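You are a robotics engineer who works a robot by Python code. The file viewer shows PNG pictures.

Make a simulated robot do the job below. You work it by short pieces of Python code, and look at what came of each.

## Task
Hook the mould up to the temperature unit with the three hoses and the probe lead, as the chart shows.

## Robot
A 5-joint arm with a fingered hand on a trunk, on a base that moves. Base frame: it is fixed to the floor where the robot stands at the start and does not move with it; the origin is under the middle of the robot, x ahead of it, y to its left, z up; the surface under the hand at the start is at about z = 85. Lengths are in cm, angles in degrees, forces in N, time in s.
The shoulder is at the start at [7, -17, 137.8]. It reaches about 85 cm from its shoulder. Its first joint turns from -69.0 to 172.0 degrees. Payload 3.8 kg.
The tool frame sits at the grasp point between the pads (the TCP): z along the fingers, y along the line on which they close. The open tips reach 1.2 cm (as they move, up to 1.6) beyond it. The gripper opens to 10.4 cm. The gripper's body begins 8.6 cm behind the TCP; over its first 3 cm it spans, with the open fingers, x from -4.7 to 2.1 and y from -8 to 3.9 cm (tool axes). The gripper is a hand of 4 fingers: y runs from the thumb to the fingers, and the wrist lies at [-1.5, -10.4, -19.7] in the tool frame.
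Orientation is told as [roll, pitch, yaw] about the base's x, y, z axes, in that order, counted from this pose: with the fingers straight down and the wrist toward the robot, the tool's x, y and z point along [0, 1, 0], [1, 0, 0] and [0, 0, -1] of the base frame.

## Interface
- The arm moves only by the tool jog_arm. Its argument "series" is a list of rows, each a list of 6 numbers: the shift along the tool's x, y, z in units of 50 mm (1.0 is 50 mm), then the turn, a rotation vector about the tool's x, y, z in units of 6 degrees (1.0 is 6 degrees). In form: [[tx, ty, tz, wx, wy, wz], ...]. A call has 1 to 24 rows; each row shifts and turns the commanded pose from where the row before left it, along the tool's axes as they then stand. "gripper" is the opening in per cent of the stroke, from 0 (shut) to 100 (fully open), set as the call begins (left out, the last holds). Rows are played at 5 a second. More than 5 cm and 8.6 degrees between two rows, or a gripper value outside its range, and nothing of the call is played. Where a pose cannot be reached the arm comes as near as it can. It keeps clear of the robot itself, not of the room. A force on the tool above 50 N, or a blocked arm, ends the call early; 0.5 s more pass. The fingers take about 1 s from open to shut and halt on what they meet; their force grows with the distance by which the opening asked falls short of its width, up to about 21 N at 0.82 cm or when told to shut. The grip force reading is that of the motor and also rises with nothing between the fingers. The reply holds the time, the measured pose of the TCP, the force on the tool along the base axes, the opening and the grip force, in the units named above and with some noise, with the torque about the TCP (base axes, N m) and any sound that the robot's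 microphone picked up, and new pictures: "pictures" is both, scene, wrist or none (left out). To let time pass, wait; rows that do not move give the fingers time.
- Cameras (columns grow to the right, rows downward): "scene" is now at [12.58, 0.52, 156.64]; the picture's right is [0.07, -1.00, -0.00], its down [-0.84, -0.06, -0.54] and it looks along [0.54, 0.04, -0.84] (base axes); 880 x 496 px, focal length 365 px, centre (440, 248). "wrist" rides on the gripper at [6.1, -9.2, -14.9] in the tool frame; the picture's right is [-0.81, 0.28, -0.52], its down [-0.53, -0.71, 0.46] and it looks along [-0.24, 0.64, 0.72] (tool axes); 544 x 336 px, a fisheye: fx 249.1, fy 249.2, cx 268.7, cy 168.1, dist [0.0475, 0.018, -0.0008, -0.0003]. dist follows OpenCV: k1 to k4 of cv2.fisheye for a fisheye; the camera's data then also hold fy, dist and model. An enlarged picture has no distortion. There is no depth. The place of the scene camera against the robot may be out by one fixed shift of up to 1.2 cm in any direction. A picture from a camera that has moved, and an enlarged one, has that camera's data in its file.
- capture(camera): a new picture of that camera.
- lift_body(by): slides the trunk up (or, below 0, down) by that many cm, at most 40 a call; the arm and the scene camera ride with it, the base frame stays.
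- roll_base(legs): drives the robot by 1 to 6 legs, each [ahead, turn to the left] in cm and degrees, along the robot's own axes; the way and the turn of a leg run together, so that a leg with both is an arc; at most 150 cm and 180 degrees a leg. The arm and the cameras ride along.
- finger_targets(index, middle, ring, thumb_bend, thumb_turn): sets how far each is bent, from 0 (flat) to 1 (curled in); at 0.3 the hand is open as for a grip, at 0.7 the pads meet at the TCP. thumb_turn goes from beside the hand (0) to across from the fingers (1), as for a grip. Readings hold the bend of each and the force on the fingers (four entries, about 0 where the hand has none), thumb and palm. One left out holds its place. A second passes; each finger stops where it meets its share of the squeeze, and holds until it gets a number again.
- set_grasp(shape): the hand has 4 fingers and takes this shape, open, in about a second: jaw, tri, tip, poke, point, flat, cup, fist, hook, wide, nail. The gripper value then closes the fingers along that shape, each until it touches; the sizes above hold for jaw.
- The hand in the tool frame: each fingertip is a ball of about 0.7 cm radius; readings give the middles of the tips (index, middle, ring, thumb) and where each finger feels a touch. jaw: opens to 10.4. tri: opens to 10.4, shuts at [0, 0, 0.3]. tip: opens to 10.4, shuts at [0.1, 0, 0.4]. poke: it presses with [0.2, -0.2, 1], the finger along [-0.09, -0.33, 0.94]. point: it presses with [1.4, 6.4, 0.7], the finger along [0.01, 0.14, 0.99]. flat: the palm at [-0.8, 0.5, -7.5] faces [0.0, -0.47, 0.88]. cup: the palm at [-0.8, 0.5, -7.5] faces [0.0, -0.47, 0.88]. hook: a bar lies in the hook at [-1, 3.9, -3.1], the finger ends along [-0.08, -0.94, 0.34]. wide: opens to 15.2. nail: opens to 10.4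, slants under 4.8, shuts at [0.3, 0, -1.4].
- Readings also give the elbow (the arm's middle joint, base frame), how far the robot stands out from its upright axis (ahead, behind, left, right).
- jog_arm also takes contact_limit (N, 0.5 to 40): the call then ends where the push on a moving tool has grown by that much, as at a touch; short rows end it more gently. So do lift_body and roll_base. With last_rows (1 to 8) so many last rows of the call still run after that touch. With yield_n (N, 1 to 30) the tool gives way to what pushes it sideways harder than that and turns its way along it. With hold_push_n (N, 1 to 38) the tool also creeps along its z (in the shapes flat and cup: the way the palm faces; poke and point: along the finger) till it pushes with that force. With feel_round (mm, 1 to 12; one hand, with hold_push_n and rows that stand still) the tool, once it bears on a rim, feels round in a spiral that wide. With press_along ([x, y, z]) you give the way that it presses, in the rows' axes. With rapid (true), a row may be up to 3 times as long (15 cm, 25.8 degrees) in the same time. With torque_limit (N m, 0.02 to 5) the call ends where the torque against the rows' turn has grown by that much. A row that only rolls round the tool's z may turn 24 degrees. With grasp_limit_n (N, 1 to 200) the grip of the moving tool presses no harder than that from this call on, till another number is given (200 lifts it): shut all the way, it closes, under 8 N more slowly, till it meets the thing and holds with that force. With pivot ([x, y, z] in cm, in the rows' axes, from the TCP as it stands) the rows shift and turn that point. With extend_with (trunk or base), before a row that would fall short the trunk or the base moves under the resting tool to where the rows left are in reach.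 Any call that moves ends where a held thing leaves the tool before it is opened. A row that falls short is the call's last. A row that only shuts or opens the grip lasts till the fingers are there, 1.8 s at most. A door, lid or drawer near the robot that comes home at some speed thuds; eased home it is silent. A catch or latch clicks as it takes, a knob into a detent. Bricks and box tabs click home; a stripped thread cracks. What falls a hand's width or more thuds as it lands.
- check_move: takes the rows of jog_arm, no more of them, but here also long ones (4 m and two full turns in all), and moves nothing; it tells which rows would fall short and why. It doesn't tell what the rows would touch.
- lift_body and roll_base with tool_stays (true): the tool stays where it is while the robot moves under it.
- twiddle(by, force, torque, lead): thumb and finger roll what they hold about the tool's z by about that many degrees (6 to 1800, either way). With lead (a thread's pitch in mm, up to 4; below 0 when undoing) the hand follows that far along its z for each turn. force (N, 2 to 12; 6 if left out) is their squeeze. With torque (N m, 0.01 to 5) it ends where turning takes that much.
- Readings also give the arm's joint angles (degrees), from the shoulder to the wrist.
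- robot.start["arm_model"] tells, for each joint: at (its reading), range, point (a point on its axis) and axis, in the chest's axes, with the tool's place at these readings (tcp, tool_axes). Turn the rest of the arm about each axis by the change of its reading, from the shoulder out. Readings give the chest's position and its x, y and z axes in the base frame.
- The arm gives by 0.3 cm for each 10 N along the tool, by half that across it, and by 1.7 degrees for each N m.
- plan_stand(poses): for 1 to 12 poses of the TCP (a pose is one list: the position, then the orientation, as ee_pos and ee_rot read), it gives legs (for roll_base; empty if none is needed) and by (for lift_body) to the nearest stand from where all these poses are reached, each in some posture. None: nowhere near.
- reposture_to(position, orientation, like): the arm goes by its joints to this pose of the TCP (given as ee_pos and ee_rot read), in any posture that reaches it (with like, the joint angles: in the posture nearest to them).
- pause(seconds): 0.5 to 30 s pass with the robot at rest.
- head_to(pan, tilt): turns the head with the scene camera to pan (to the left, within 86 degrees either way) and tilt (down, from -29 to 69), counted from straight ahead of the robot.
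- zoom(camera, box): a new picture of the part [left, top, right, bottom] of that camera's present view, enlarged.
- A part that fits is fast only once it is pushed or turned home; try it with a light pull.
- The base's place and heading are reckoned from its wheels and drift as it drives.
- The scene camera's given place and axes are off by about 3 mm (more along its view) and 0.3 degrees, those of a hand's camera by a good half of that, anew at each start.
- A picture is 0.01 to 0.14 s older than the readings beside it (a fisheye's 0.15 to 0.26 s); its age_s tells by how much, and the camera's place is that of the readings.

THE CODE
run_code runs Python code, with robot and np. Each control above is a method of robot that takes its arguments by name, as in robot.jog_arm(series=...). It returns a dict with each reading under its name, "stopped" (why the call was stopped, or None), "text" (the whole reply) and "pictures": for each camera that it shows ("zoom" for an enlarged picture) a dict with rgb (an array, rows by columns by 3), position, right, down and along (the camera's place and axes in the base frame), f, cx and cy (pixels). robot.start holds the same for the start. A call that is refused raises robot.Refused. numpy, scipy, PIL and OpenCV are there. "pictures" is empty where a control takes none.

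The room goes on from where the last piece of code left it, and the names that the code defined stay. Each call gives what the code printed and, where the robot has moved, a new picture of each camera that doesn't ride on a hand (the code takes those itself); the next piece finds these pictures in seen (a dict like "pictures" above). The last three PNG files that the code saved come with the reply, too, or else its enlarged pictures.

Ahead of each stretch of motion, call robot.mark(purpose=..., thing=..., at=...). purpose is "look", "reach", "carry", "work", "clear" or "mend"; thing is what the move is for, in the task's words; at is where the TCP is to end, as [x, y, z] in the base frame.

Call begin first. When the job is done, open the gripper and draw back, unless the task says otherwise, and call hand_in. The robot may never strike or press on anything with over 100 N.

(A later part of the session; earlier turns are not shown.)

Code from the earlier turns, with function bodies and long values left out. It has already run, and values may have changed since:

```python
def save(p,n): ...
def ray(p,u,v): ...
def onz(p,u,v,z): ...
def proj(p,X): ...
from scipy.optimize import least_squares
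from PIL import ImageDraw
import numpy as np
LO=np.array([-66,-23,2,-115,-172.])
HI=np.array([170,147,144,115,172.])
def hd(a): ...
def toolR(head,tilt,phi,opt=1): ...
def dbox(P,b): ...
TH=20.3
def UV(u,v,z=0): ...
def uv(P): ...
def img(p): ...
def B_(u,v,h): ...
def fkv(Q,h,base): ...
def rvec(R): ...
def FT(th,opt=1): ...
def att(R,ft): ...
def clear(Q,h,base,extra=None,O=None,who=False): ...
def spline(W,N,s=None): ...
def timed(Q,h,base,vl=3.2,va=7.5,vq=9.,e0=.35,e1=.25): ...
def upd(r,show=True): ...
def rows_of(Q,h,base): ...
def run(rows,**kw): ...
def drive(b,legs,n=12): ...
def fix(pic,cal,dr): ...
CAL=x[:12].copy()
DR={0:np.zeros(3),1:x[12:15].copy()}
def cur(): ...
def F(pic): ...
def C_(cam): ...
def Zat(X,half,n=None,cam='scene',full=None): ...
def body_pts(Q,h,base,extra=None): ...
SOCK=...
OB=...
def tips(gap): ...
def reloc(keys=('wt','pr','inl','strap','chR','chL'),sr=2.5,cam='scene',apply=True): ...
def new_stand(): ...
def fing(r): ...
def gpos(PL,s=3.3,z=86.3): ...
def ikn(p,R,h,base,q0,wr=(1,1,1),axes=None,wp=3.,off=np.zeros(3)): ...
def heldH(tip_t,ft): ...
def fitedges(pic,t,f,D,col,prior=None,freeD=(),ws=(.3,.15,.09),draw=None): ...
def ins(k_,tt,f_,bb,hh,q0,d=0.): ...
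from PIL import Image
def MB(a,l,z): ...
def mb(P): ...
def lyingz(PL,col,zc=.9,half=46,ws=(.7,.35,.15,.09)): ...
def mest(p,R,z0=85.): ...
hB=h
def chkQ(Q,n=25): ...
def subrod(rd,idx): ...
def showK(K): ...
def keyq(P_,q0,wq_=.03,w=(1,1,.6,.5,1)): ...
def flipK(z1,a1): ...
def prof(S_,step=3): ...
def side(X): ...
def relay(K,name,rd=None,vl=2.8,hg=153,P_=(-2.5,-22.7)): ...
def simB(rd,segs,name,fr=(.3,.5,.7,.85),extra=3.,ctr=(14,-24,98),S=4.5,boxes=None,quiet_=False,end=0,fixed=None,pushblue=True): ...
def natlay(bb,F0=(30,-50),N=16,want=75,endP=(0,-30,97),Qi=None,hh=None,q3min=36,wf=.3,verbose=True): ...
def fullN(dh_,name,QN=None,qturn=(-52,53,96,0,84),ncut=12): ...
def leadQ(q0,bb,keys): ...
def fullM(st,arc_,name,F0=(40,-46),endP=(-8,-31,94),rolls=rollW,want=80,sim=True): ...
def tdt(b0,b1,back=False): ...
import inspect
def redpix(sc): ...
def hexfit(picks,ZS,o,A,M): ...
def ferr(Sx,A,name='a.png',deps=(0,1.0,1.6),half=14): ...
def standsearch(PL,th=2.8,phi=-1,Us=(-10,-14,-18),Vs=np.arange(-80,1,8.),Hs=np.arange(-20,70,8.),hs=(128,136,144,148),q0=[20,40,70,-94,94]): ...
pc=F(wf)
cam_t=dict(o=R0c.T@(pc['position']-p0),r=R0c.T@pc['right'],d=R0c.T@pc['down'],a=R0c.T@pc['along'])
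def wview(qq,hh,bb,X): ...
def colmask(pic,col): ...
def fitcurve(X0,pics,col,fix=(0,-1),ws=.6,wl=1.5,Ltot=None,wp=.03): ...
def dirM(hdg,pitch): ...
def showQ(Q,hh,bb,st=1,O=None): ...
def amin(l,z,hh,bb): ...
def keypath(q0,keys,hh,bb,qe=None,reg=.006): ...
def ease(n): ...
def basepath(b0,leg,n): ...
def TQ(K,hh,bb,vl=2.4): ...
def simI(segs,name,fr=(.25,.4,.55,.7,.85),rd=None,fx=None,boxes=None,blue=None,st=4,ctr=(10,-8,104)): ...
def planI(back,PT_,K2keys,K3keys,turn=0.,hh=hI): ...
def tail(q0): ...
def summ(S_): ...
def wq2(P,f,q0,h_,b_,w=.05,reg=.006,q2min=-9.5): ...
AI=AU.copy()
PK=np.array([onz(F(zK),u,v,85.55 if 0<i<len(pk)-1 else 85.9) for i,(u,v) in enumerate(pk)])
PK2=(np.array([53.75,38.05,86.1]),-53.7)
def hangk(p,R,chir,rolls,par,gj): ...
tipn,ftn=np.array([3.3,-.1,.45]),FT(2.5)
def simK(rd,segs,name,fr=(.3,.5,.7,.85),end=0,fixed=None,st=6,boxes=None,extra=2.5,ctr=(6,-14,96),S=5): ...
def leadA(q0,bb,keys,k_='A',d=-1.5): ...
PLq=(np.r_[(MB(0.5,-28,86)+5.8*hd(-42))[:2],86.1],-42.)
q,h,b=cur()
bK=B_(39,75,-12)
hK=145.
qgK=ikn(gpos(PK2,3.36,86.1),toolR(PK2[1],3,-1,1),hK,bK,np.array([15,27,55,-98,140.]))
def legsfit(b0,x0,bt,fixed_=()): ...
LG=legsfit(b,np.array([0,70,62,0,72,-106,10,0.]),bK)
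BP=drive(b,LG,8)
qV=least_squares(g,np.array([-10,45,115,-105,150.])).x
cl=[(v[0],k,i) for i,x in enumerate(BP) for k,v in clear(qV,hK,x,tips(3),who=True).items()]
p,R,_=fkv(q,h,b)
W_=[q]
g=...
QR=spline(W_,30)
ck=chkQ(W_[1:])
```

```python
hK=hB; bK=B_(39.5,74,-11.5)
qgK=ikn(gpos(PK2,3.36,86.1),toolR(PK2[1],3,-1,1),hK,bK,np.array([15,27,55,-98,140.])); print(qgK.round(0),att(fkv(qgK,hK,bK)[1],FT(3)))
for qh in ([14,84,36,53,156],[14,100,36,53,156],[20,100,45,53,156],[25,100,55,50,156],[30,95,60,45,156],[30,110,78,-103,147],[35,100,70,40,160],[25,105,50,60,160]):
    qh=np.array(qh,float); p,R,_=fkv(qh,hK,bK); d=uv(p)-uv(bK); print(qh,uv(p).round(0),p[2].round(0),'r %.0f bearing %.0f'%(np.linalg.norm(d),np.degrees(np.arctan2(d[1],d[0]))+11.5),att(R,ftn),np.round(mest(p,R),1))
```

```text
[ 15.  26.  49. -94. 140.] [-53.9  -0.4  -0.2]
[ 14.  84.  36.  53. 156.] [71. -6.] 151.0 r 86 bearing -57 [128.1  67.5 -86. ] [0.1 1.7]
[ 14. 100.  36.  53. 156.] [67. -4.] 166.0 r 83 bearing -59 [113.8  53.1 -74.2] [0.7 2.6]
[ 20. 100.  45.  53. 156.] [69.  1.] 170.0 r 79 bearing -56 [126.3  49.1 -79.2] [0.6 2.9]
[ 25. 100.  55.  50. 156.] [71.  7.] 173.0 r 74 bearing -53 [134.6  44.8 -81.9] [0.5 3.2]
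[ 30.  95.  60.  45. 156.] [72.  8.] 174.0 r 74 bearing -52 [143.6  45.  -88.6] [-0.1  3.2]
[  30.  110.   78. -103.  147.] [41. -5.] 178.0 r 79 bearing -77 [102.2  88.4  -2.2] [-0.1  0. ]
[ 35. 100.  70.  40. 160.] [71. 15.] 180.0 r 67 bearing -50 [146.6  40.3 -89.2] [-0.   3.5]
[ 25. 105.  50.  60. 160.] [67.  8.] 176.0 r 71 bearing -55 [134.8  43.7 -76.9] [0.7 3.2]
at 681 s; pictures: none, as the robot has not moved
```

```python
def g(x):
    p,R,_=fkv(x,hK,bK); m=mest(p,R); return np.r_[p[2]-167,3*m[0],1.2*m[1],.01*(x-[14,90,36,45,156]),.5*max(36-x[2],0),.5*max(x[4]-166,0)]
qH2=least_squares(g,np.array([14,100,36,30,156.])).x; p,R,_=fkv(qH2,hK,bK); d=uv(p)-uv(bK); print(qH2.round(0),uv(p).round(0),p[2].round(0),'r %.0f bearing %.0f'%(np.linalg.norm(d),np.degrees(np.arctan2(d[1],d[0]))+11.5),att(R,ftn),np.round(mest(p,R),1))
OK_={k:OB[k] for k in ('wall','unit','chart','strut')}
QUpK=liftpath3(qgK,qH2,[[8,40,62,-90,140],[0,58,66,-55,150],[5,80,55,-10,160]],hK,bK,z0=85.,N=28,O=OK_,rmin=45.)
print(clear(QUpK,hK,bK,heldH(tipn,ftn),who=True))
```

```text
[ 39.  98.  36. -41. 141.] [ 35. -24.] 167.0 r 99 bearing -81 [ 53.   88.8 -74.4] [-0.   0.1]
cost 63.6
0 [ 15.  26.  49. -94. 140.] [63. 20. 86.] r 58.0 [-53.9   0.1  -0.2] My 0.2 Mz 0.0
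1 [ 11.  28.  59. -99. 142.] [62. 20. 89.] r 59.0 [-53.6   3.4  -0.5] My 0.3 Mz 0.0
2 [   6.   31.   70. -104.  146.] [62. 18. 92.] r 60.0 [-54.2   9.4  -1. ] My 0.6 Mz 0.0
3 [   1.   35.   81. -107.  151.] [60. 16. 96.] r 62.0 [-54.2  17.5  -1.1] My 0.9 Mz 0.0
4 [  -7.   41.   93. -108.  158.] [ 59.  14. 101.] r 63.0 [-52.7  26.6  -1. ] My 1.1 Mz 0.0
5 [ -14.   48.  101. -109.  164.] [ 57.  12. 105.] r 64.0 [-48.7  34.5  -3.1] My 1.4 Mz 0.1
6 [ -21.   56.  106. -110.  167.] [ 55.  10. 110.] r 66.0 [-40.1  39.8 -10.8] My 1.6 Mz 0.3
8 [ -28.   73.  102. -110.  167.] [ 53.   2. 119.] r 74.0 [-20.3  43.  -35.5] My 1.5 Mz 1.0
10 [ -29.   83.   91. -110.  167.] [ 52.  -5. 128.] r 80.0 [-10.8  45.5 -55.9] My 1.1 Mz 1.6
12 [ -25.   88.   79. -107.  167.] [ 50. -10. 136.] r 85.0 [ -8.3  51.4 -66.6] My 0.8 Mz 1.9
14 [ -18.   91.   69. -101.  167.] [ 48. -14. 143.] r 89.0 [ -8.2  59.6 -69.8] My 0.8 Mz 2.1
16 [-10.  93.  61. -93. 166.] [ 47. -17. 148.] r 91.0 [ -9.7  66.7 -67.9] My 0.7 Mz 1.6
18 [ -1.  94.  55. -84. 163.] [ 45. -19. 153.] r 94.0 [-13.4  72.3 -61.7] My 0.6 Mz 1.2
20 [  8.  96.  49. -75. 159.] [ 43. -21. 157.] r 95.0 [-19.   76.7 -52. ] My 0.6 Mz 0.8
22 [ 17.  96.  45. -66. 154.] [ 41. -23. 160.] r 97.0 [-25.1  80.3 -41. ] My 0.6 Mz 0.5
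24 [ 26.  97.  41. -56. 149.] [ 39. -24. 163.] r 98.0 [-29.   83.7 -31.8] My 0.4 Mz 0.3
26 [ 35.  97.  38. -46. 144.] [ 37. -24. 166.] r 98.0 [-17.9  87.5 -37.4] My 0.1 Mz 0.1
27 [ 39.  98.  36. -41. 141.] [ 35. -24. 167.] r 99.0 [ 53.   88.8 -74.4] My -0.0 Mz 0.1
{'table': (-0.1, (0, 21)), 'unit': (4.6, (6, 19)), 'chart': (2.6, (3, 27)), 'strut': (4.7, (5, 8)), 'apron': (3.0, (0, 21))}
at 681 s; pictures: none, as the robot has not moved
```

```python
def liftK(q0,Qi,hh,bb,cen=(62,26),zend=166,N=24,rad=7,qe=None,verbose=True,q3min=36):
    Qi=spline([np.array(q0,float)]+[np.array(x,float) for x in Qi],N); Wq=np.array([1,1,.8,.45,.4]); Ob={k:OB[k] for k in ('wall','unit','chart','strut','table')}; C=UV(*cen)[:2]; ex=heldH(tipn,ftn)
    def f(x):
        Q=np.vstack([Qi[:1],x.reshape(-1,5)]); P,r,p,R=body_pts(Q,hh,bb,ex); D=np.stack([dbox(P,b_)-r for b_ in Ob.values()],-1); mg=np.minimum(3,np.arange(N)*1.0-.2)[:,None,None]
        my,mz=mest(p,R); dz=np.diff(p[:,2]); d=np.linalg.norm(p[:,:2]-C,axis=1); lim=rad+np.clip(p[:,2]-158,0,99)*1.5
        out=[.5*(np.diff(Q,2,axis=0)*Wq).ravel(),.07*(np.diff(Q,axis=0)*Wq).ravel(),.8*np.diff(p,2,axis=0).ravel(),2*np.sqrt((np.maximum(mg-D,0)**2).sum((1,2))+1e-9),1.2*my,4*np.maximum(np.abs(my)-1.3,0),.3*mz,2*np.maximum(np.abs(mz)-2.3,0),np.maximum(d-lim,0),np.maximum(.8-dz,0),[p[-1,2]-zend],.5*np.maximum(q3min-Q[:,2],0),.5*np.maximum(Q[:,2]-135,0)]
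        if qe is not None: out.append(.1*(Q[-1]-qe))
        return np.concatenate(out)
    s=least_squares(f,np.clip(Qi[1:],LO+6.1,HI-6.1).ravel(),bounds=(np.tile(LO+6,N-1),np.tile(HI-6,N-1)),max_nfev=60); Q=np.vstack([Qi[:1],s.x.reshape(-1,5)]); p,R,_=fkv(Q,hh,bb); my,mz=mest(p,R)
    print('cost %.0f my %.1f mz %.1f'%(s.cost,np.abs(my).max(),np.abs(mz).max()))
    if verbose:
        for i in list(range(0,N,2))+[N-1]: print('  ',Q[i].round(0).astype(int),uv(p[i]).round(0),p[i,2].round(0),att(R[i],ftn).round(0),'%.1f %.1f'%(my[i],mz[i]))
    return Q
LK={}
for st_,hh in (((39.5,74,-11.5),hB),((46,86,-19),136.)):
    def g(x):
        p,R,_=fkv(x[:5],hh,B_(st_[0],st_[1],x[5])); return np.r_[3*(p-gpos(PK2,3.36,86.1)),np.degrees(rvec(R@toolR(PK2[1],3,-1,1).T))]
    x=least_squares(g,np.r_[qgK,st_[2]]).x; bb=B_(st_[0],st_[1],x[5]); print(st_,hh,x.round(0))
    LK[hh]=(bb,liftK(x[:5],[[-10,40,90,-70,130],[-30,55,105,-10,125],[-20,70,95,35,140],[10,85,70,45,155]],hh,bb,zend=166 if hh>140 else 155))
```

```text
(39.5, 74, -11.5) 147.37 [ 15.  27.  48. -94. 140. -10.]
cost 24 my 1.0 mz 2.8
   [ 15  27  48 -94 140] [63. 20.] 86.0 [-54.   0.  -1.] 0.2 0.0
   [  6  31  66 -96 119] [63. 19.] 89.0 [-30.  -5.  -0.] 0.4 0.0
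   [ -5  35  83 -89 105] [63. 18.] 92.0 [-6. -4.  0.] 0.6 -0.0
   [-17  40  94 -71 105] [64. 19.] 93.0 [13.  7.  0.] 0.7 -0.0
   [-28  46  97 -45 113] [66. 21.] 95.0 [26. 23.  3.] 0.7 -0.0
   [-36  54  95 -15 126] [68. 24.] 98.0 [35. 40. 11.] 0.7 -0.1
   [-39  62  88  16 139] [69. 26.] 104.0 [36. 56. 28.] 0.7 -0.4
   [-37  68  80  46 149] [69. 27.] 112.0 [25. 69. 56.] 0.4 -0.6
   [-29  72  73  71 156] [69. 27.] 122.0 [ 5. 80. 88.] -0.0 -0.4
   [-16  77  68  88 162] [69. 26.] 133.0 [-109.   87.  -40.] -0.1 0.1
   [  1  83  64  97 165] [69. 24.] 145.0 [-172.   74.  -72.] 0.4 1.1
   [ 19  90  60  93 166] [68. 21.] 158.0 [174.  57. -66.] 1.0 2.2
   [ 27  93  58  86 166] [67. 20.] 166.0 [168.  49. -71.] 1.0 2.8
(46, 86, -19) 136.0 [  22.   36.   56. -102.  124.  -20.]
cost 29 my 0.7 mz 2.6
   [  22   36   56 -102  124] [63. 20.] 86.0 [-54.   0.  -1.] 0.2 0.0
   [   6   36   84 -109  138] [62. 25.] 88.0 [-53.  13.  -0.] 0.3 0.0
   [ -11   38  106 -106  150] [61. 29.] 90.0 [-49.  24.   6.] 0.4 -0.0
   [-26  45 120 -95 158] [60. 32.] 92.0 [-40.  31.  12.] 0.5 -0.1
   [-38  56 125 -79 163] [61. 33.] 93.0 [-26.  34.  16.] 0.5 -0.1
   [-44  68 120 -57 165] [65. 32.] 94.0 [-10.  36.  18.] 0.5 -0.2
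   [-46  78 107 -27 166] [68. 30.] 94.0 [ 3. 39. 25.] 0.5 -0.2
   [-45  82  90   8 166] [69. 28.] 96.0 [11. 45. 37.] 0.5 -0.4
   [-38  84  75  41 166] [69. 26.] 104.0 [15. 56. 50.] 0.5 -0.6
   [-25  84  62  68 166] [69. 25.] 116.0 [24. 72. 54.] 0.4 -0.6
   [ -7  87  53  83 166] [68. 22.] 130.0 [107.  80. -24.] 0.4 0.2
   [ 14  92  47  84 166] [66. 20.] 146.0 [145.  63. -69.] 0.7 1.9
   [ 24  95  45  80 166] [63. 19.] 154.0 [147.  54. -79.] 0.5 2.6
at 681 s; pictures: none, as the robot has not moved
```

```python
q,h,b=cur()
robot.mark(purpose='clear',thing='red hose',at=[float(x) for x in fkv(qV,h,b)[0]])
Qd=timed(QR,h,b,vl=3.0,vq=10,e0=.2)
r=run([[0]*6]*3+rows_of(Qd,h,b),gripper=32); fing(r)
robot.mark(purpose='reach',thing='black hose',at=[float(x) for x in gpos(PK2,3.36,86.1)])
r=upd(robot.lift_body(by=float(hB-cur()[1])))
zs3=Zat(MB(10,0,97),100,'a.png'); save(C_('wrist'),'w.png')
```

```text
t 686.5 stop None pos [59.13, -30.87, 111.83] rot [29.6, -17.4, -48.5] F [0.1, 0.0, -0.5] gap 3.41 gf 0.1 q [ -29.    70.8  135.  -106.9  142.1] base [ -0.56 -26.93  50.31] h 141.11
    ["joints allow a turn about the tool's z of: [0.0, -10.0]"]
   tips [[0.91, 2.36, 0.38], [-0.89, 2.25, 0.4], [-2.44, -0.73, -5.55], [0.01, -2.46, 0.29]] ff [0.0, 0.0, 0.0, 0.0, 0.0, 0.0] bend [0.57, 0.57, 0.95, 0.57, 1.0]
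t 687.8 stop None pos [59.12, -30.99, 117.92] rot [29.6, -17.3, -48.5] F [-0.2, 0.0, 0.7] gap 3.41 gf 0.0 q [ -29.4   70.8  134.8 -106.6  142.4] base [ -0.48 -26.96  50.31] h 147.44
at 688 s; pictures: scene, a.png, w.png
```

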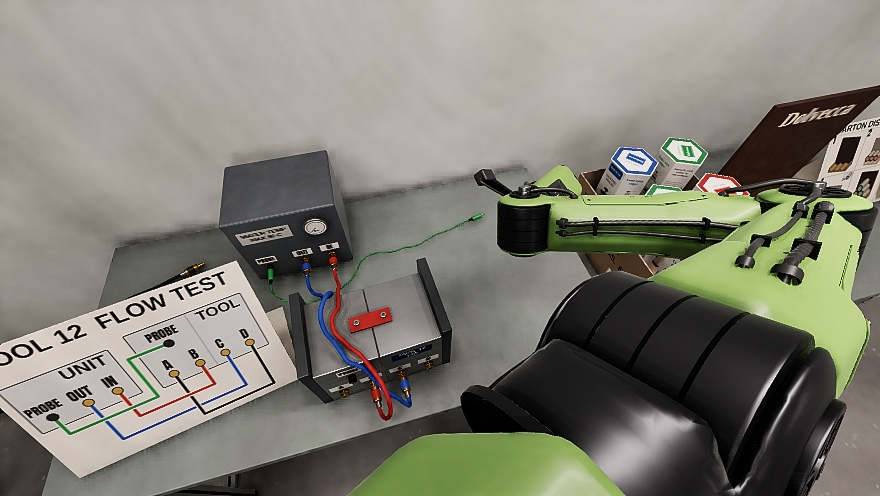

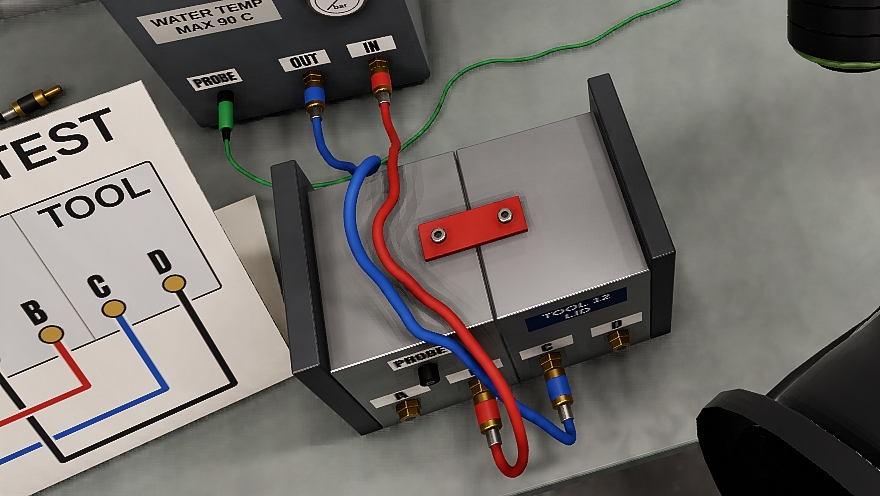

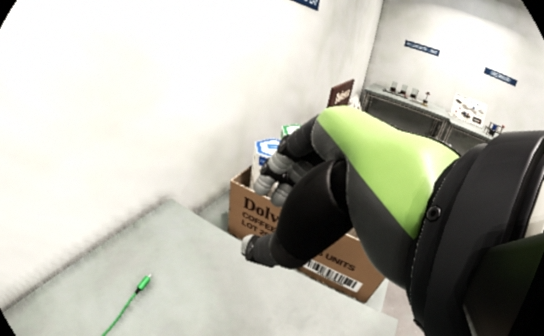

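```python
robot.mark(purpose='look',thing='black hose',at=[float(x) for x in fkv(*cur())[0]])
r=upd(robot.head_to(pan=62,tilt=48)); sc=C_('scene')
im=img(sc).resize((1760,992),Image.BICUBIC); d=ImageDraw.Draw(im)
for u in range(-80,81,20):
    for v in range(0,161,20):
        X=UV(u,v,0)
        if (X-F(sc)['position'])@F(sc)['along']>10:
            x,y=proj(F(sc),X)[0]*2; d.ellipse([x-3,y-3,x+3,y+3],fill='red'); d.text((x+4,y-4),'%d,%d'%(u,v),fill='yellow')
im.save('a.png')
```

```text
t 690.0 stop None pos [59.1, -30.96, 117.95] rot [29.6, -17.3, -48.5] F [-0.1, -0.3, -0.3] gap 3.41 gf 0.1 q [ -29.3   70.8  134.9 -106.7  142.4] base [ -0.5  -26.94  50.31] h 147.45
at 690 s; pictures: scene, a.png
```

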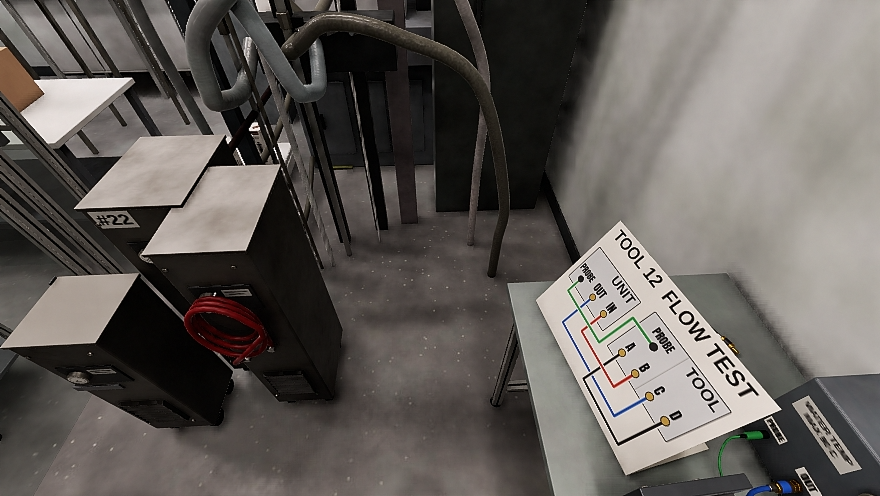

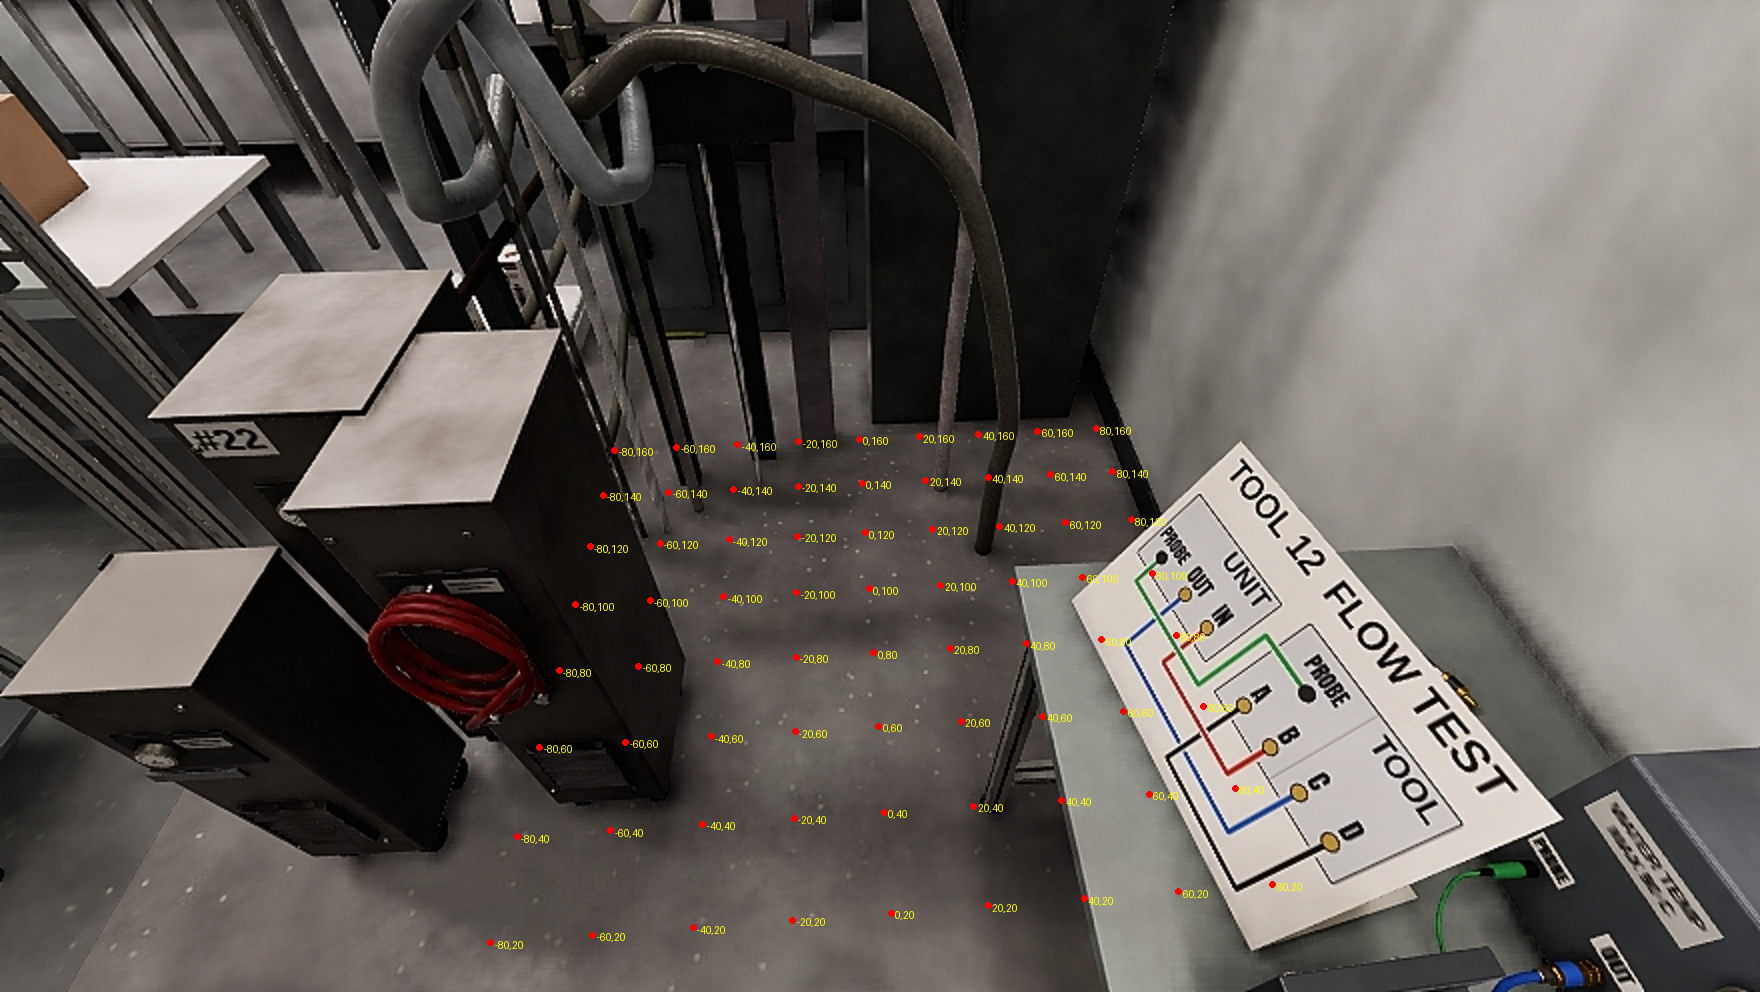

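```python
scA=sc
robot.mark(purpose='reach',thing='black hose',at=[float(x) for x in gpos(PK2,3.36,86.1)])
r=upd(robot.head_to(pan=-12,tilt=48)); q,h,b=cur()
r=upd(robot.roll_base(legs=[[0,71.5],[36,0]])); new_stand(); sc=C_('scene'); scB=sc
reloc(keys=('chR','chL','wt','pr','inl','strap'),sr=4.5,apply=False)
def grid(sc,name='a.png',Us=range(-80,81,20),Vs=range(0,161,20)):
    im=img(sc).resize((1760,992),Image.BICUBIC); d=ImageDraw.Draw(im); pc=F(sc)
    for X,lab,col in [(UV(u,v,0),'%d,%d'%(u,v),'red') for u in Us for v in Vs]+[(UV(17.2,42.6,85.05),'T','cyan'),(UV(81.3,42.7,85.05),'T','cyan')]:
        if (X-pc['position'])@pc['along']>10:
            x,y=proj(pc,X)[0]*2; d.ellipse([x-3,y-3,x+3,y+3],fill=col); d.text((x+4,y-4),lab,fill='yellow')
    im.save(name)
grid(sc); q,h,b=cur(); print(uv(b),b[2]-TH, [l for l in r['text'].split('\n') if 'stands' in l])
```

```text
t 691.9 stop None pos [59.1, -30.96, 117.95] rot [29.6, -17.3, -48.5] F [0.2, -0.1, -0.4] gap 3.41 gf 0.1 q [ -29.3   70.8  134.9 -106.7  142.4] base [ -0.5  -26.94  50.31] h 147.45
t 697.4 stop None pos [3.12, 58.12, 118.16] rot [29.6, -17.1, 22.9] F [0.3, -0.9, -0.3] gap 3.41 gf 0.1 q [ -29.    70.6  134.9 -106.8  142.1] base [-19.49   2.8  121.84] h 147.47
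   chL 0.67 -1.54 0.34;
 drift [ 3.76 -0.16 -6.82] res 0.0 1
[-14.2    8.64] 95.50936757761858 ['stands out: [36.5, 27.2, 30.9, 56.8]']
at 697 s; pictures: scene, a.png
```

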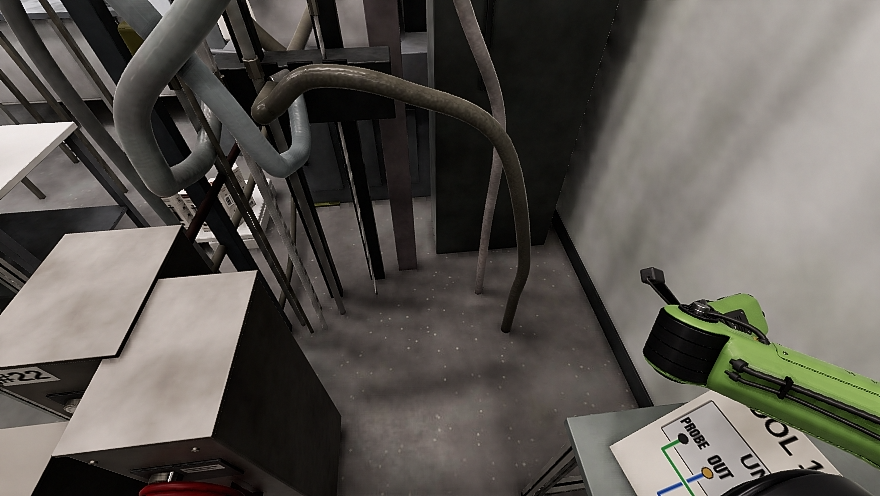

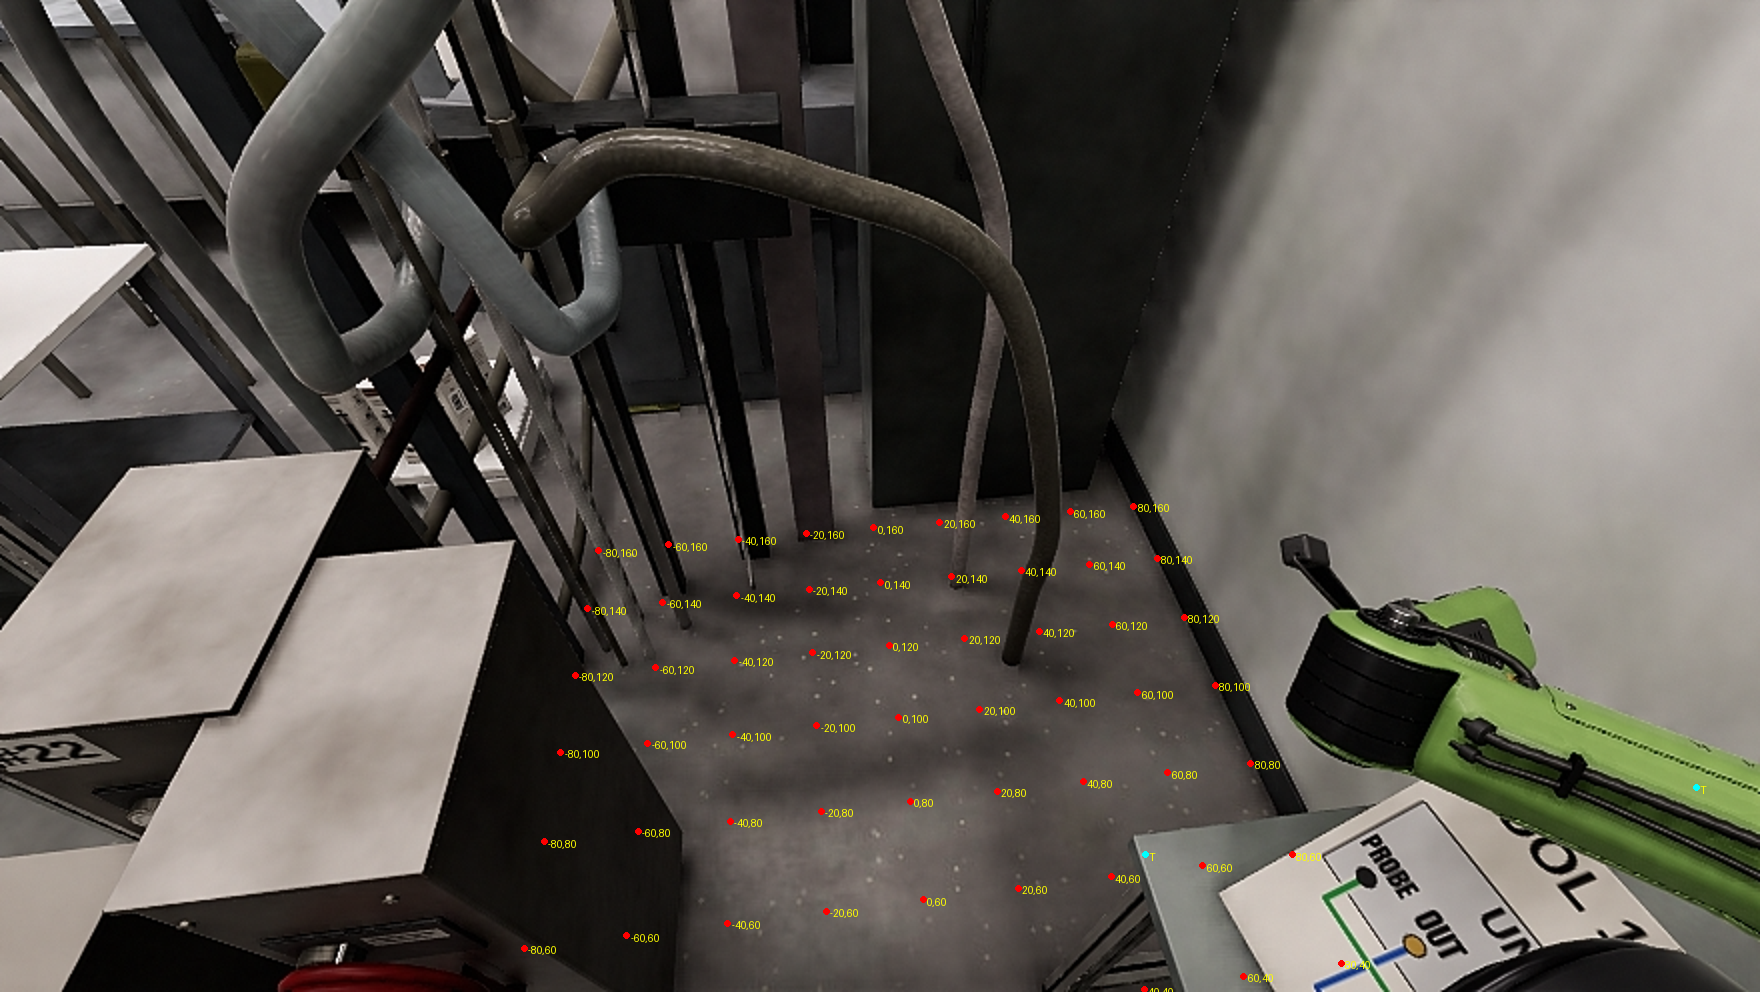

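```python
LM={'p1':((983,553),0),'p2':((941,489),0),'mL':((872,422),0),'mR':((1071,415),0),'tc':((1015,567),85.05)}
LMw={k:onz(F(scA),v[0][0]/2,v[0][1]/2,v[1]) for k,v in LM.items()}; print({k:uv(v).round(1).tolist() for k,v in LMw.items()})
def locate(pic,obs,apply=True,sc_=.5):
    st=pic['st']; d0=DR[st].copy()
    def f(d): return np.concatenate([(proj(fix(pic,CAL,d),LMw[k])[0]-np.array(u)*sc_) for k,u in obs.items()]+[(d-d0)*.05])
    r=least_squares(f,d0); print('drift',d0,'->',r.x,'res px',np.abs(r.fun[:-3]).max().round(1))
    if apply: DR[st]=r.x
locate(scB,{'p1':(1011,664),'p2':(957,588),'mL':(872,506),'mR':(1089,487),'tc':(1135,837)})
q,h,b=cur(); print(uv(b),b[2]-TH)
def tri2(pa,ua,pb,ub):
    (o1,d1),(o2,d2)=ray(F(pa),ua[0]/2,ua[1]/2),ray(F(pb),ub[0]/2,ub[1]/2); t=np.linalg.lstsq(np.c_[d1,-d2],o2-o1,rcond=None)[0]; P=(o1+t[0]*d1+o2+t[1]*d2)/2; return np.r_[uv(P),P[2]].round(0).tolist(),round(float(np.linalg.norm(o1+t[0]*d1-o2-t[1]*d2)),1)
for nm,ua,ub in (('cab far',(558,330),(513,542)),('cab near',(494,503),(422,873)),('grey1 bottom',(435,215),(335,385)),('grey2 bottom',(612,198),(562,345)),('brown elbow',(580,108),(522,232)),('brown top',(680,45),(640,150)),('brown cross',(968,175),(997,265)),('grey1 left',(385,80),(250,215))): print(nm,tri2(scA,ua,scB,ub))
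```

```text
{'p1': [33.5, 110.4], 'p2': [24.4, 136.0], 'mL': [4.8, 168.2], 'mR': [73.2, 167.4], 'tc': [18.0, 43.6]}
drift [ 3.18  0.37 -6.03] -> [ 3.63  0.57 -7.4 ] res px 1.3
[-13.71   8.66] 94.13524306119537
cab far ([-47.0, 79.0, 103.0], 0.2)
cab near ([-47.0, 44.0, 103.0], 0.5)
grey1 bottom ([-68.0, 99.0, 111.0], 0.3)
grey2 bottom ([-42.0, 104.0, 111.0], 1.3)
brown elbow ([-46.0, 115.0, 121.0], 0.4)
brown top ([-29.0, 120.0, 128.0], 1.5)
brown cross ([24.0, 138.0, 98.0], 0.3)
grey1 left ([-72.0, 109.0, 128.0], 0.6)
at 697 s; pictures: none, as the robot has not moved
```

```python
def wpic(qq,hh,bb):
    p,R,_=fkv(np.array(qq,float),hh,np.array(bb,float)); c=dict(pc); c.update(position=p+R@cam_t['o'],right=R@cam_t['r'],down=R@cam_t['d'],along=R@cam_t['a']); return c
c=wpic([-2,10.3,96.3,-99.9,131.1],147.31,[0,0,0])
for z_ in (15,25): print(z_,[onz(c,u,v,z_)[:2].round(0).tolist() for u,v in ((243,225),(241,262),(250,286),(292,316),(328,313),(353,291),(347,258))])
c=wpic([-58.8,48.3,91.4,30,60.7],147.15,[0,0,0])
for z_ in (15,25): print(z_,[onz(c,u,v,z_)[:2].round(0).tolist() for u,v in ((47,330),(66,308),(127,292),(165,305),(182,334))])
print([k for k in robot.start.keys()])
```

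```text
15 [[25.0, -14.0], [29.0, -1.0], [27.0, 10.0], [13.0, 29.0], [-4.0, 34.0], [-19.0, 29.0], [-18.0, 12.0]]
25 [[27.0, -16.0], [31.0, -3.0], [29.0, 6.0], [16.0, 23.0], [1.0, 28.0], [-12.0, 23.0], [-12.0, 8.0]]
15 [[-2.0, 33.0], [9.0, 33.0], [27.0, 15.0], [30.0, -1.0], [22.0, -12.0]]
25 [[-1.0, 26.0], [8.0, 25.0], [25.0, 9.0], [27.0, -5.0], [20.0, -15.0]]
['stopped', 'text', 'time_s', 'ee_pos', 'ee_rot', 'force', 'torque', 'finger_gap', 'gripper_force', 'shape', 'bend', 'finger forces', 'fingertips', 'joint angles', 'elbow', 'trunk travel left (down, up)', 'robot x, y, heading', 'stands out', 'chest position', 'chest axes', 'head pan, tilt', 'pictures', 'arm_model']
at 697 s; pictures: none, as the robot has not moved
```

```python
q,h,b=cur()
def fitlegs(b0,x0,targets,w=(1,1,1)):
    def g(x):
        L=x.reshape(-1,2); P=drive(b0,L,1)[1:]; return np.concatenate([(P[i]-B_(*t))*ww for i,(t,ww) in enumerate(targets)]+[.005*(x-x0)])
    return least_squares(g,np.array(x0,float)).x.reshape(-1,2)
LG=fitlegs(b,np.array([41,-6,40,-88.]),[((-13.5,49,89),np.array([1,1,.1])),((13,74.8,0),np.array([1,1,1]))]); print(LG)
BP=drive(b,LG,10); U=np.array([uv(x) for x in BP]); print('leg',np.linalg.norm(U-[23,38],axis=1).min(),'cab',(U[:,0]+47).min(),sorted([(v[0],k,i) for i,x in enumerate(BP) for k,v in clear(q,h,x,tips(3),who=True).items()])[:3])
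r=upd(robot.roll_base(legs=[[float(s),float(t/.98)] for s,t in LG])); new_stand(); sc=C_('scene'); grid(sc); save(C_('wrist'),'w.png'); print(uv(cur()[2]),cur()[2][2]-TH)
```

```text
[[ 40.53  -7.67]
 [ 40.95 -86.4 ]]
leg 37.438936057738644 cab 32.50623893227143 []
t 703.5 stop None pos [27.07, 48.28, 117.99] rot [29.5, -17.3, -72.0] F [0.4, 1.0, 0.2] gap 3.41 gf 0.0 q [ -28.5   70.2  134.9 -107.1  141.5] base [-26.15  75.51  27.05] h 147.34
    ['cut short: leg 2']
[14.19 76.14] -0.648193020039443
at 704 s; pictures: scene, a.png, w.png
```

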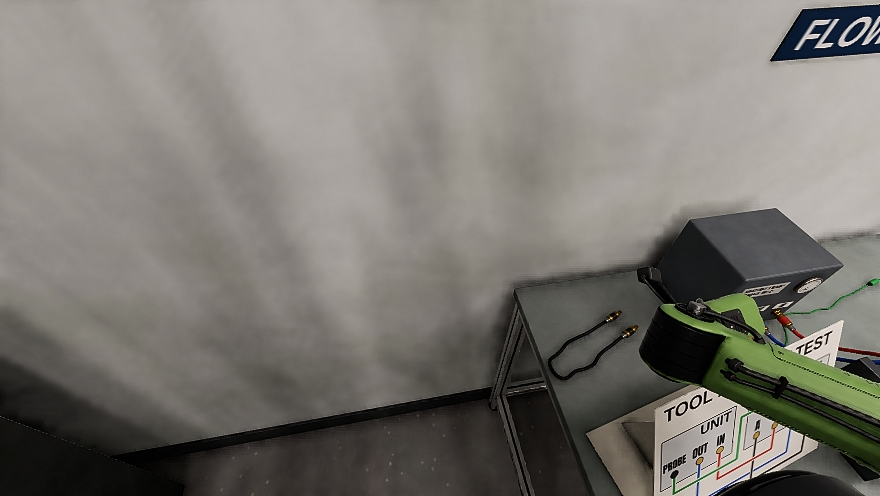

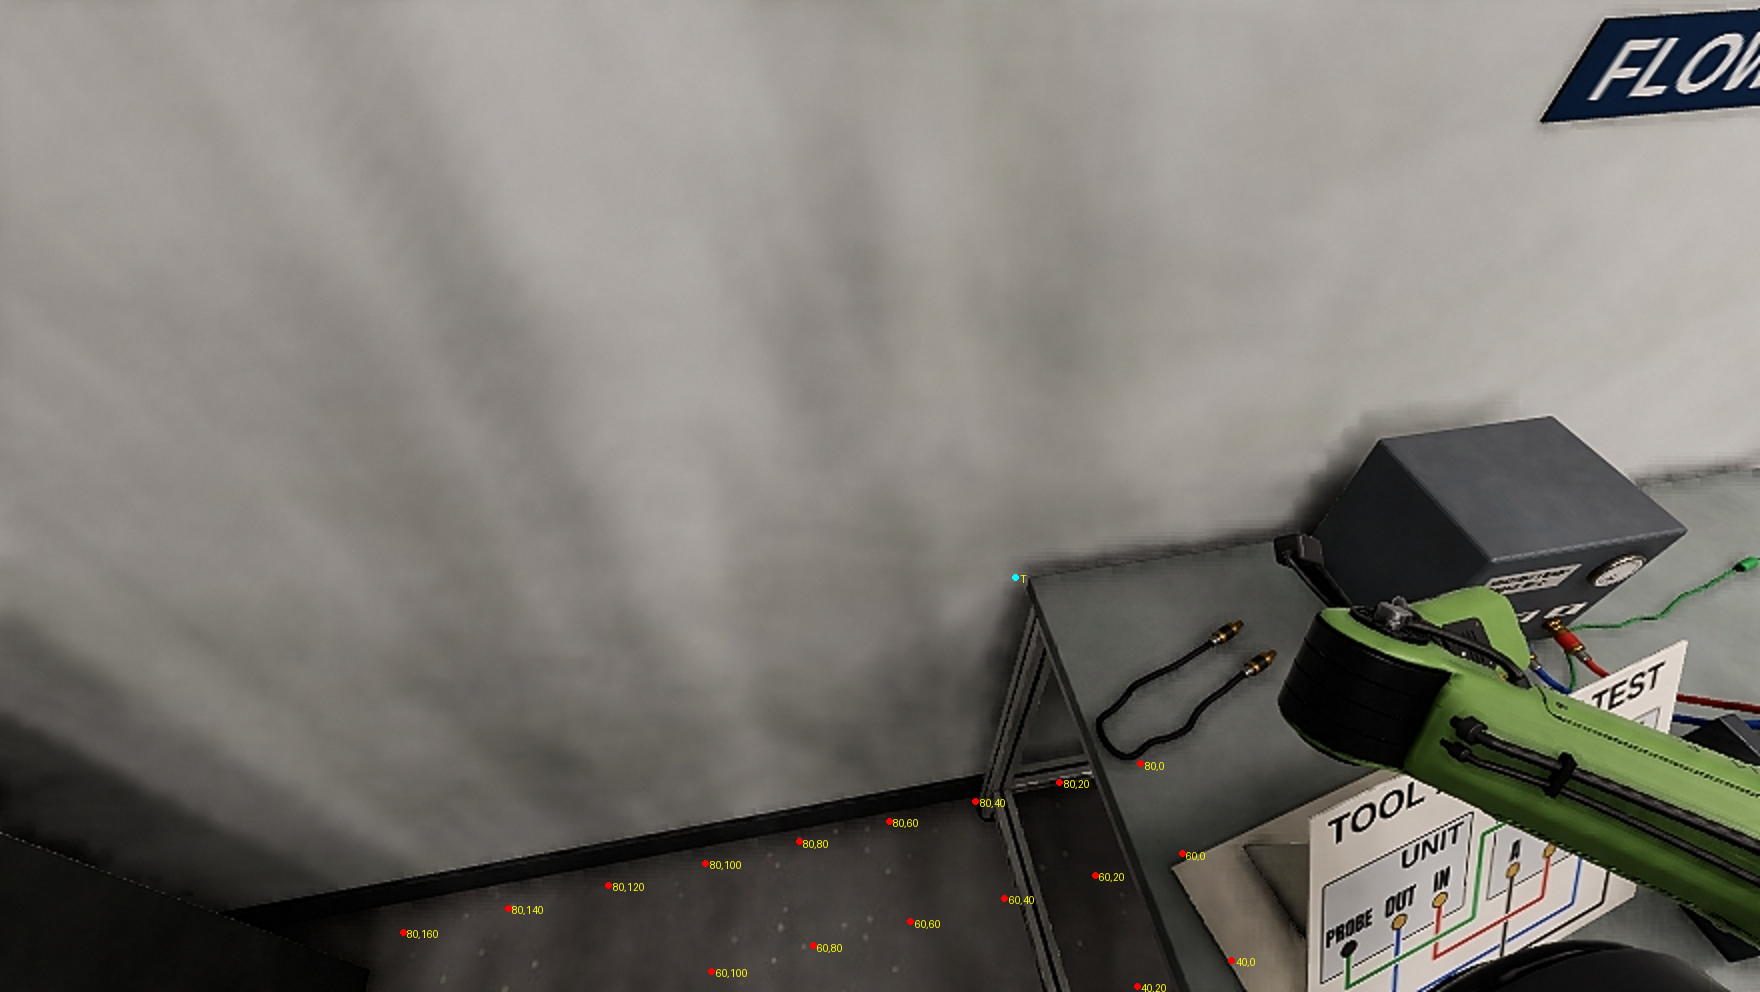

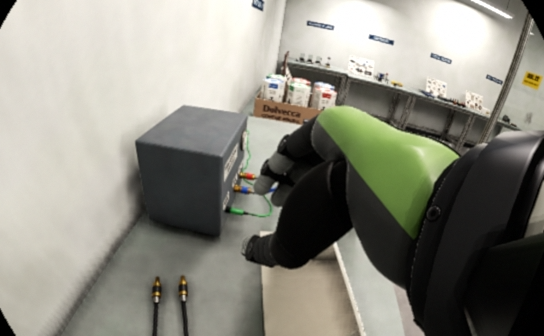

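```python
print(r['text'][-900:])
c_,A_,e_=OB['unit']; cu=lambda s1,s2:c_+A_@np.array([s1*8.9,s2*11.9,107.7-96.5])
LMw.update(uBL=cu(1,1),uBR=cu(1,-1),uFL=cu(-1,1),uFR=cu(-1,-1),tb=UV(81.3,42.7,85.05),k1=PK[1],k2=PK[-2],IN=SOCK['IN'][0])
scC=sc
locate(sc,dict(uBL=(1381,439),uBR=(1551,416),uFL=(1492,561),uFR=(1687,531),tb=(1028,577),k1=(1209,643),k2=(1243,674)))
q,h,b=cur(); print(uv(b),b[2]-TH)
```

```text
time_s: 703.5
ee_pos: [27.07, 48.28, 117.99]
ee_rot: [29.5, -17.3, -72.0]
force: [0.4, 1.0, 0.2]
torque: [0.0, 0.0, 0.0]
finger_gap: 3.41
gripper_force: 0.0
shape: tri
bend: [0.57, 0.57, 0.95, 0.57, 1.0]
finger forces: [0.0, 0.0, 0.0, 0.1, 0.0, 0.1]
fingertips: [[0.91, 2.36, 0.38], [-0.89, 2.25, 0.4], [-2.44, -0.73, -5.55], [0.01, -2.46, 0.29]]
joint angles: [-28.5, 70.2, 0.0, 134.9, 0.0, -107.1, 141.5]
elbow: [-0.41, 33.97, 135.87]
trunk travel left (down, up): [-92.7, 1.3]
robot x, y, heading: [-25.91, 75.73, 27.2]
stands out: [36.7, 27.2, 30.9, 56.8]
chest position: [-26.15, 75.51, 147.34]
chest axes: [[0.8906, 0.4548, -0.0003], [-0.4548, 0.8906, 0.0004], [0.0005, -0.0002, 1.0]]
head pan, tilt: [-12.0, 48.0]
cut short: leg 2
drift [13.05  0.82 -7.4 ] -> [12.81  2.33 -6.83] res px 2.5
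[14.49 77.64] -0.0771978942735565
at 704 s; pictures: none, as the robot has not moved
```

```python
wf=C_('wrist'); a_=onz(F(wf),183,276.5,85.9); b_=onz(F(wf),184,301,85.9); PL0=(a_,np.degrees(np.arctan2(*(a_-b_)[1::-1]))); print(PL0,PK2)
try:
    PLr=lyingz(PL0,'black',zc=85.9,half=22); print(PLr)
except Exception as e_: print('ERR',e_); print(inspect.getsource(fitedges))
for LG in ([[5,-9],[20.3,-1]],[[5,-9],[21.5,-3]],[[5,-9],[20.3,1]]):
    b2=drive(b,LG,1)[-1]; x=ikn(gpos(PK2,3.36,86.1),toolR(PK2[1],3,-1,1),h,b2,qgK); print(LG,uv(b2).round(1),b2[2]-TH,x.round(0),att(fkv(x,h,b2)[1],FT(3)),clear(x,h,b2,tips(3),who=True))
```

```text
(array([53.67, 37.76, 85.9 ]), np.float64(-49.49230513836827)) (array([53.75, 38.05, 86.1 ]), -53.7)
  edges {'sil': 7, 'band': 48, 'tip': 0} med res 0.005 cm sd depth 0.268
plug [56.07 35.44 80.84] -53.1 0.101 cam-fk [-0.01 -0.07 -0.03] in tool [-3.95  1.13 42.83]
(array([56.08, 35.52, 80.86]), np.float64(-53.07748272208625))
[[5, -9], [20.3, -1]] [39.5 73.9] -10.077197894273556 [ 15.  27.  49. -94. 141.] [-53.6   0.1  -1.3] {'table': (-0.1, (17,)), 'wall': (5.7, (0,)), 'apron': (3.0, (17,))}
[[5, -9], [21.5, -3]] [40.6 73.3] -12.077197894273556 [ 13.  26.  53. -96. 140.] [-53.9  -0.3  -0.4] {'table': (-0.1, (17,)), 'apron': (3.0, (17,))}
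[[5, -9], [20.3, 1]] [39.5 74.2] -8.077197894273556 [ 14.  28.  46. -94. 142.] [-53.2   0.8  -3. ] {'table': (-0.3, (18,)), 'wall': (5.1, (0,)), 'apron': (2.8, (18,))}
at 704 s; pictures: a.png
```

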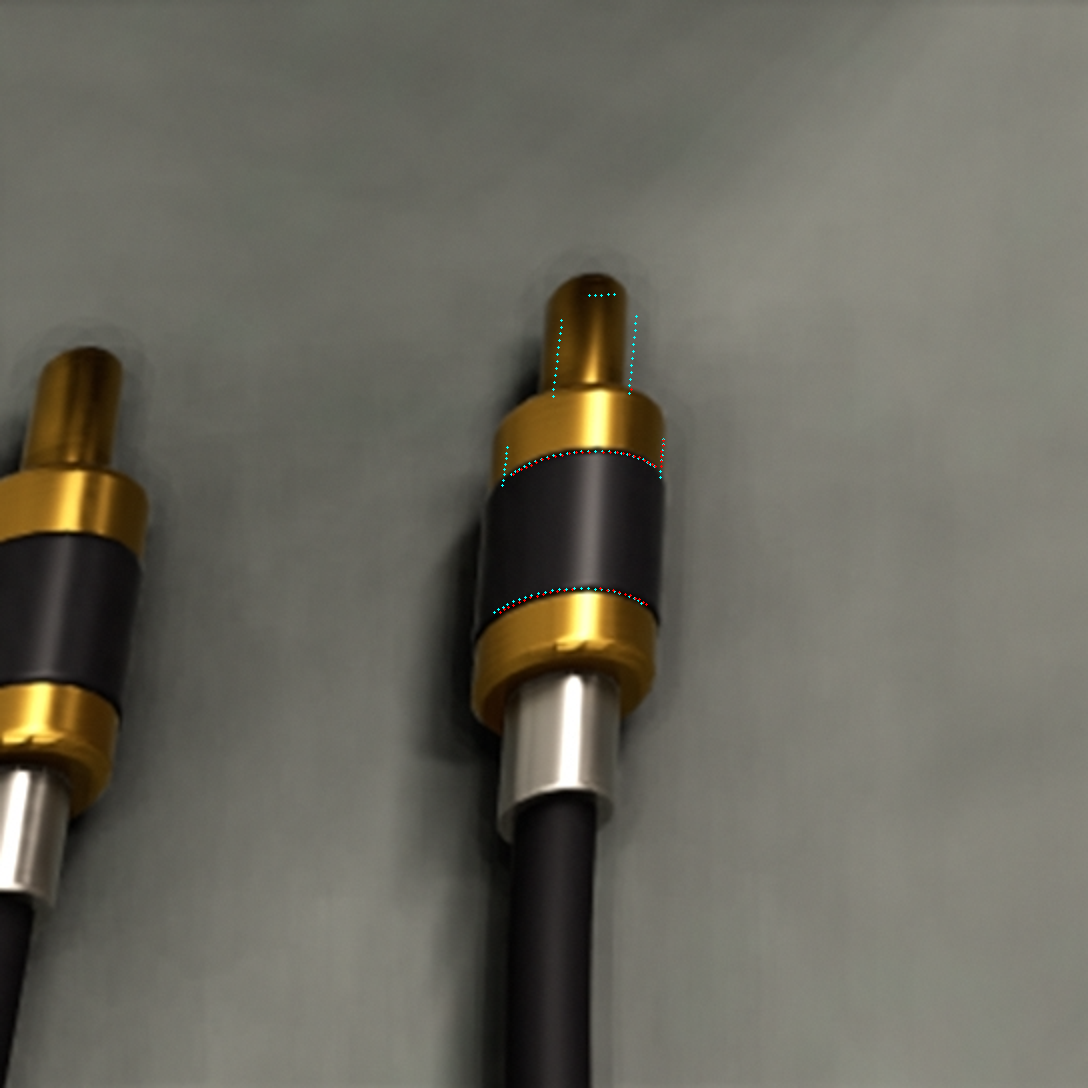

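```python
z=Zat(PL0[0]-2.6*hd(PL0[1]),22,None,'wrist',wf); a_=onz(F(z),588/2,298/2,85.9); b_=onz(F(z),555/2,815/2,85.9); an=np.degrees(np.arctan2(*(a_-b_)[1::-1])); print(a_,b_,an,np.linalg.norm(a_-b_))
PK2=(np.r_[a_[:2],86.1],float(an))
best=min([(abs(att(fkv(ikn(gpos(PK2,3.36,86.1),toolR(PK2[1],3,-1,1),h,drive(b,[[5,-9],[20.6,t]],1)[-1],qgK),h,drive(b,[[5,-9],[20.6,t]],1)[-1])[1],FT(3))[2]+1),t) for t in np.arange(-6,7,.5)]); print(best)
r=upd(robot.roll_base(legs=[[5,-9.2],[20.6,float(best[1])]])); new_stand(); sc=C_('scene'); save(C_('wrist'),'w.png'); print(uv(cur()[2]),cur()[2][2]-TH)
img(sc).resize((1760,992),Image.BICUBIC).save('a.png')
```

```text
[53.69 37.78 85.9 ] [50.05 42.12 85.9 ] -50.04917159581727 5.673189091145085
(np.float64(0.10000000000000009), np.float64(-1.0))
t 706.4 stop None pos [45.42, 46.76, 118.08] rot [29.4, -17.3, -82.6] F [0.2, 0.7, 0.2] gap 3.41 gf 0.0 q [ -28.5   70.2  134.9 -107.3  141.5] base [-1.97 83.28 16.47] h 147.44
[39.56 73.52] -10.654847263952263
at 706 s; pictures: scene, w.png, a.png
```

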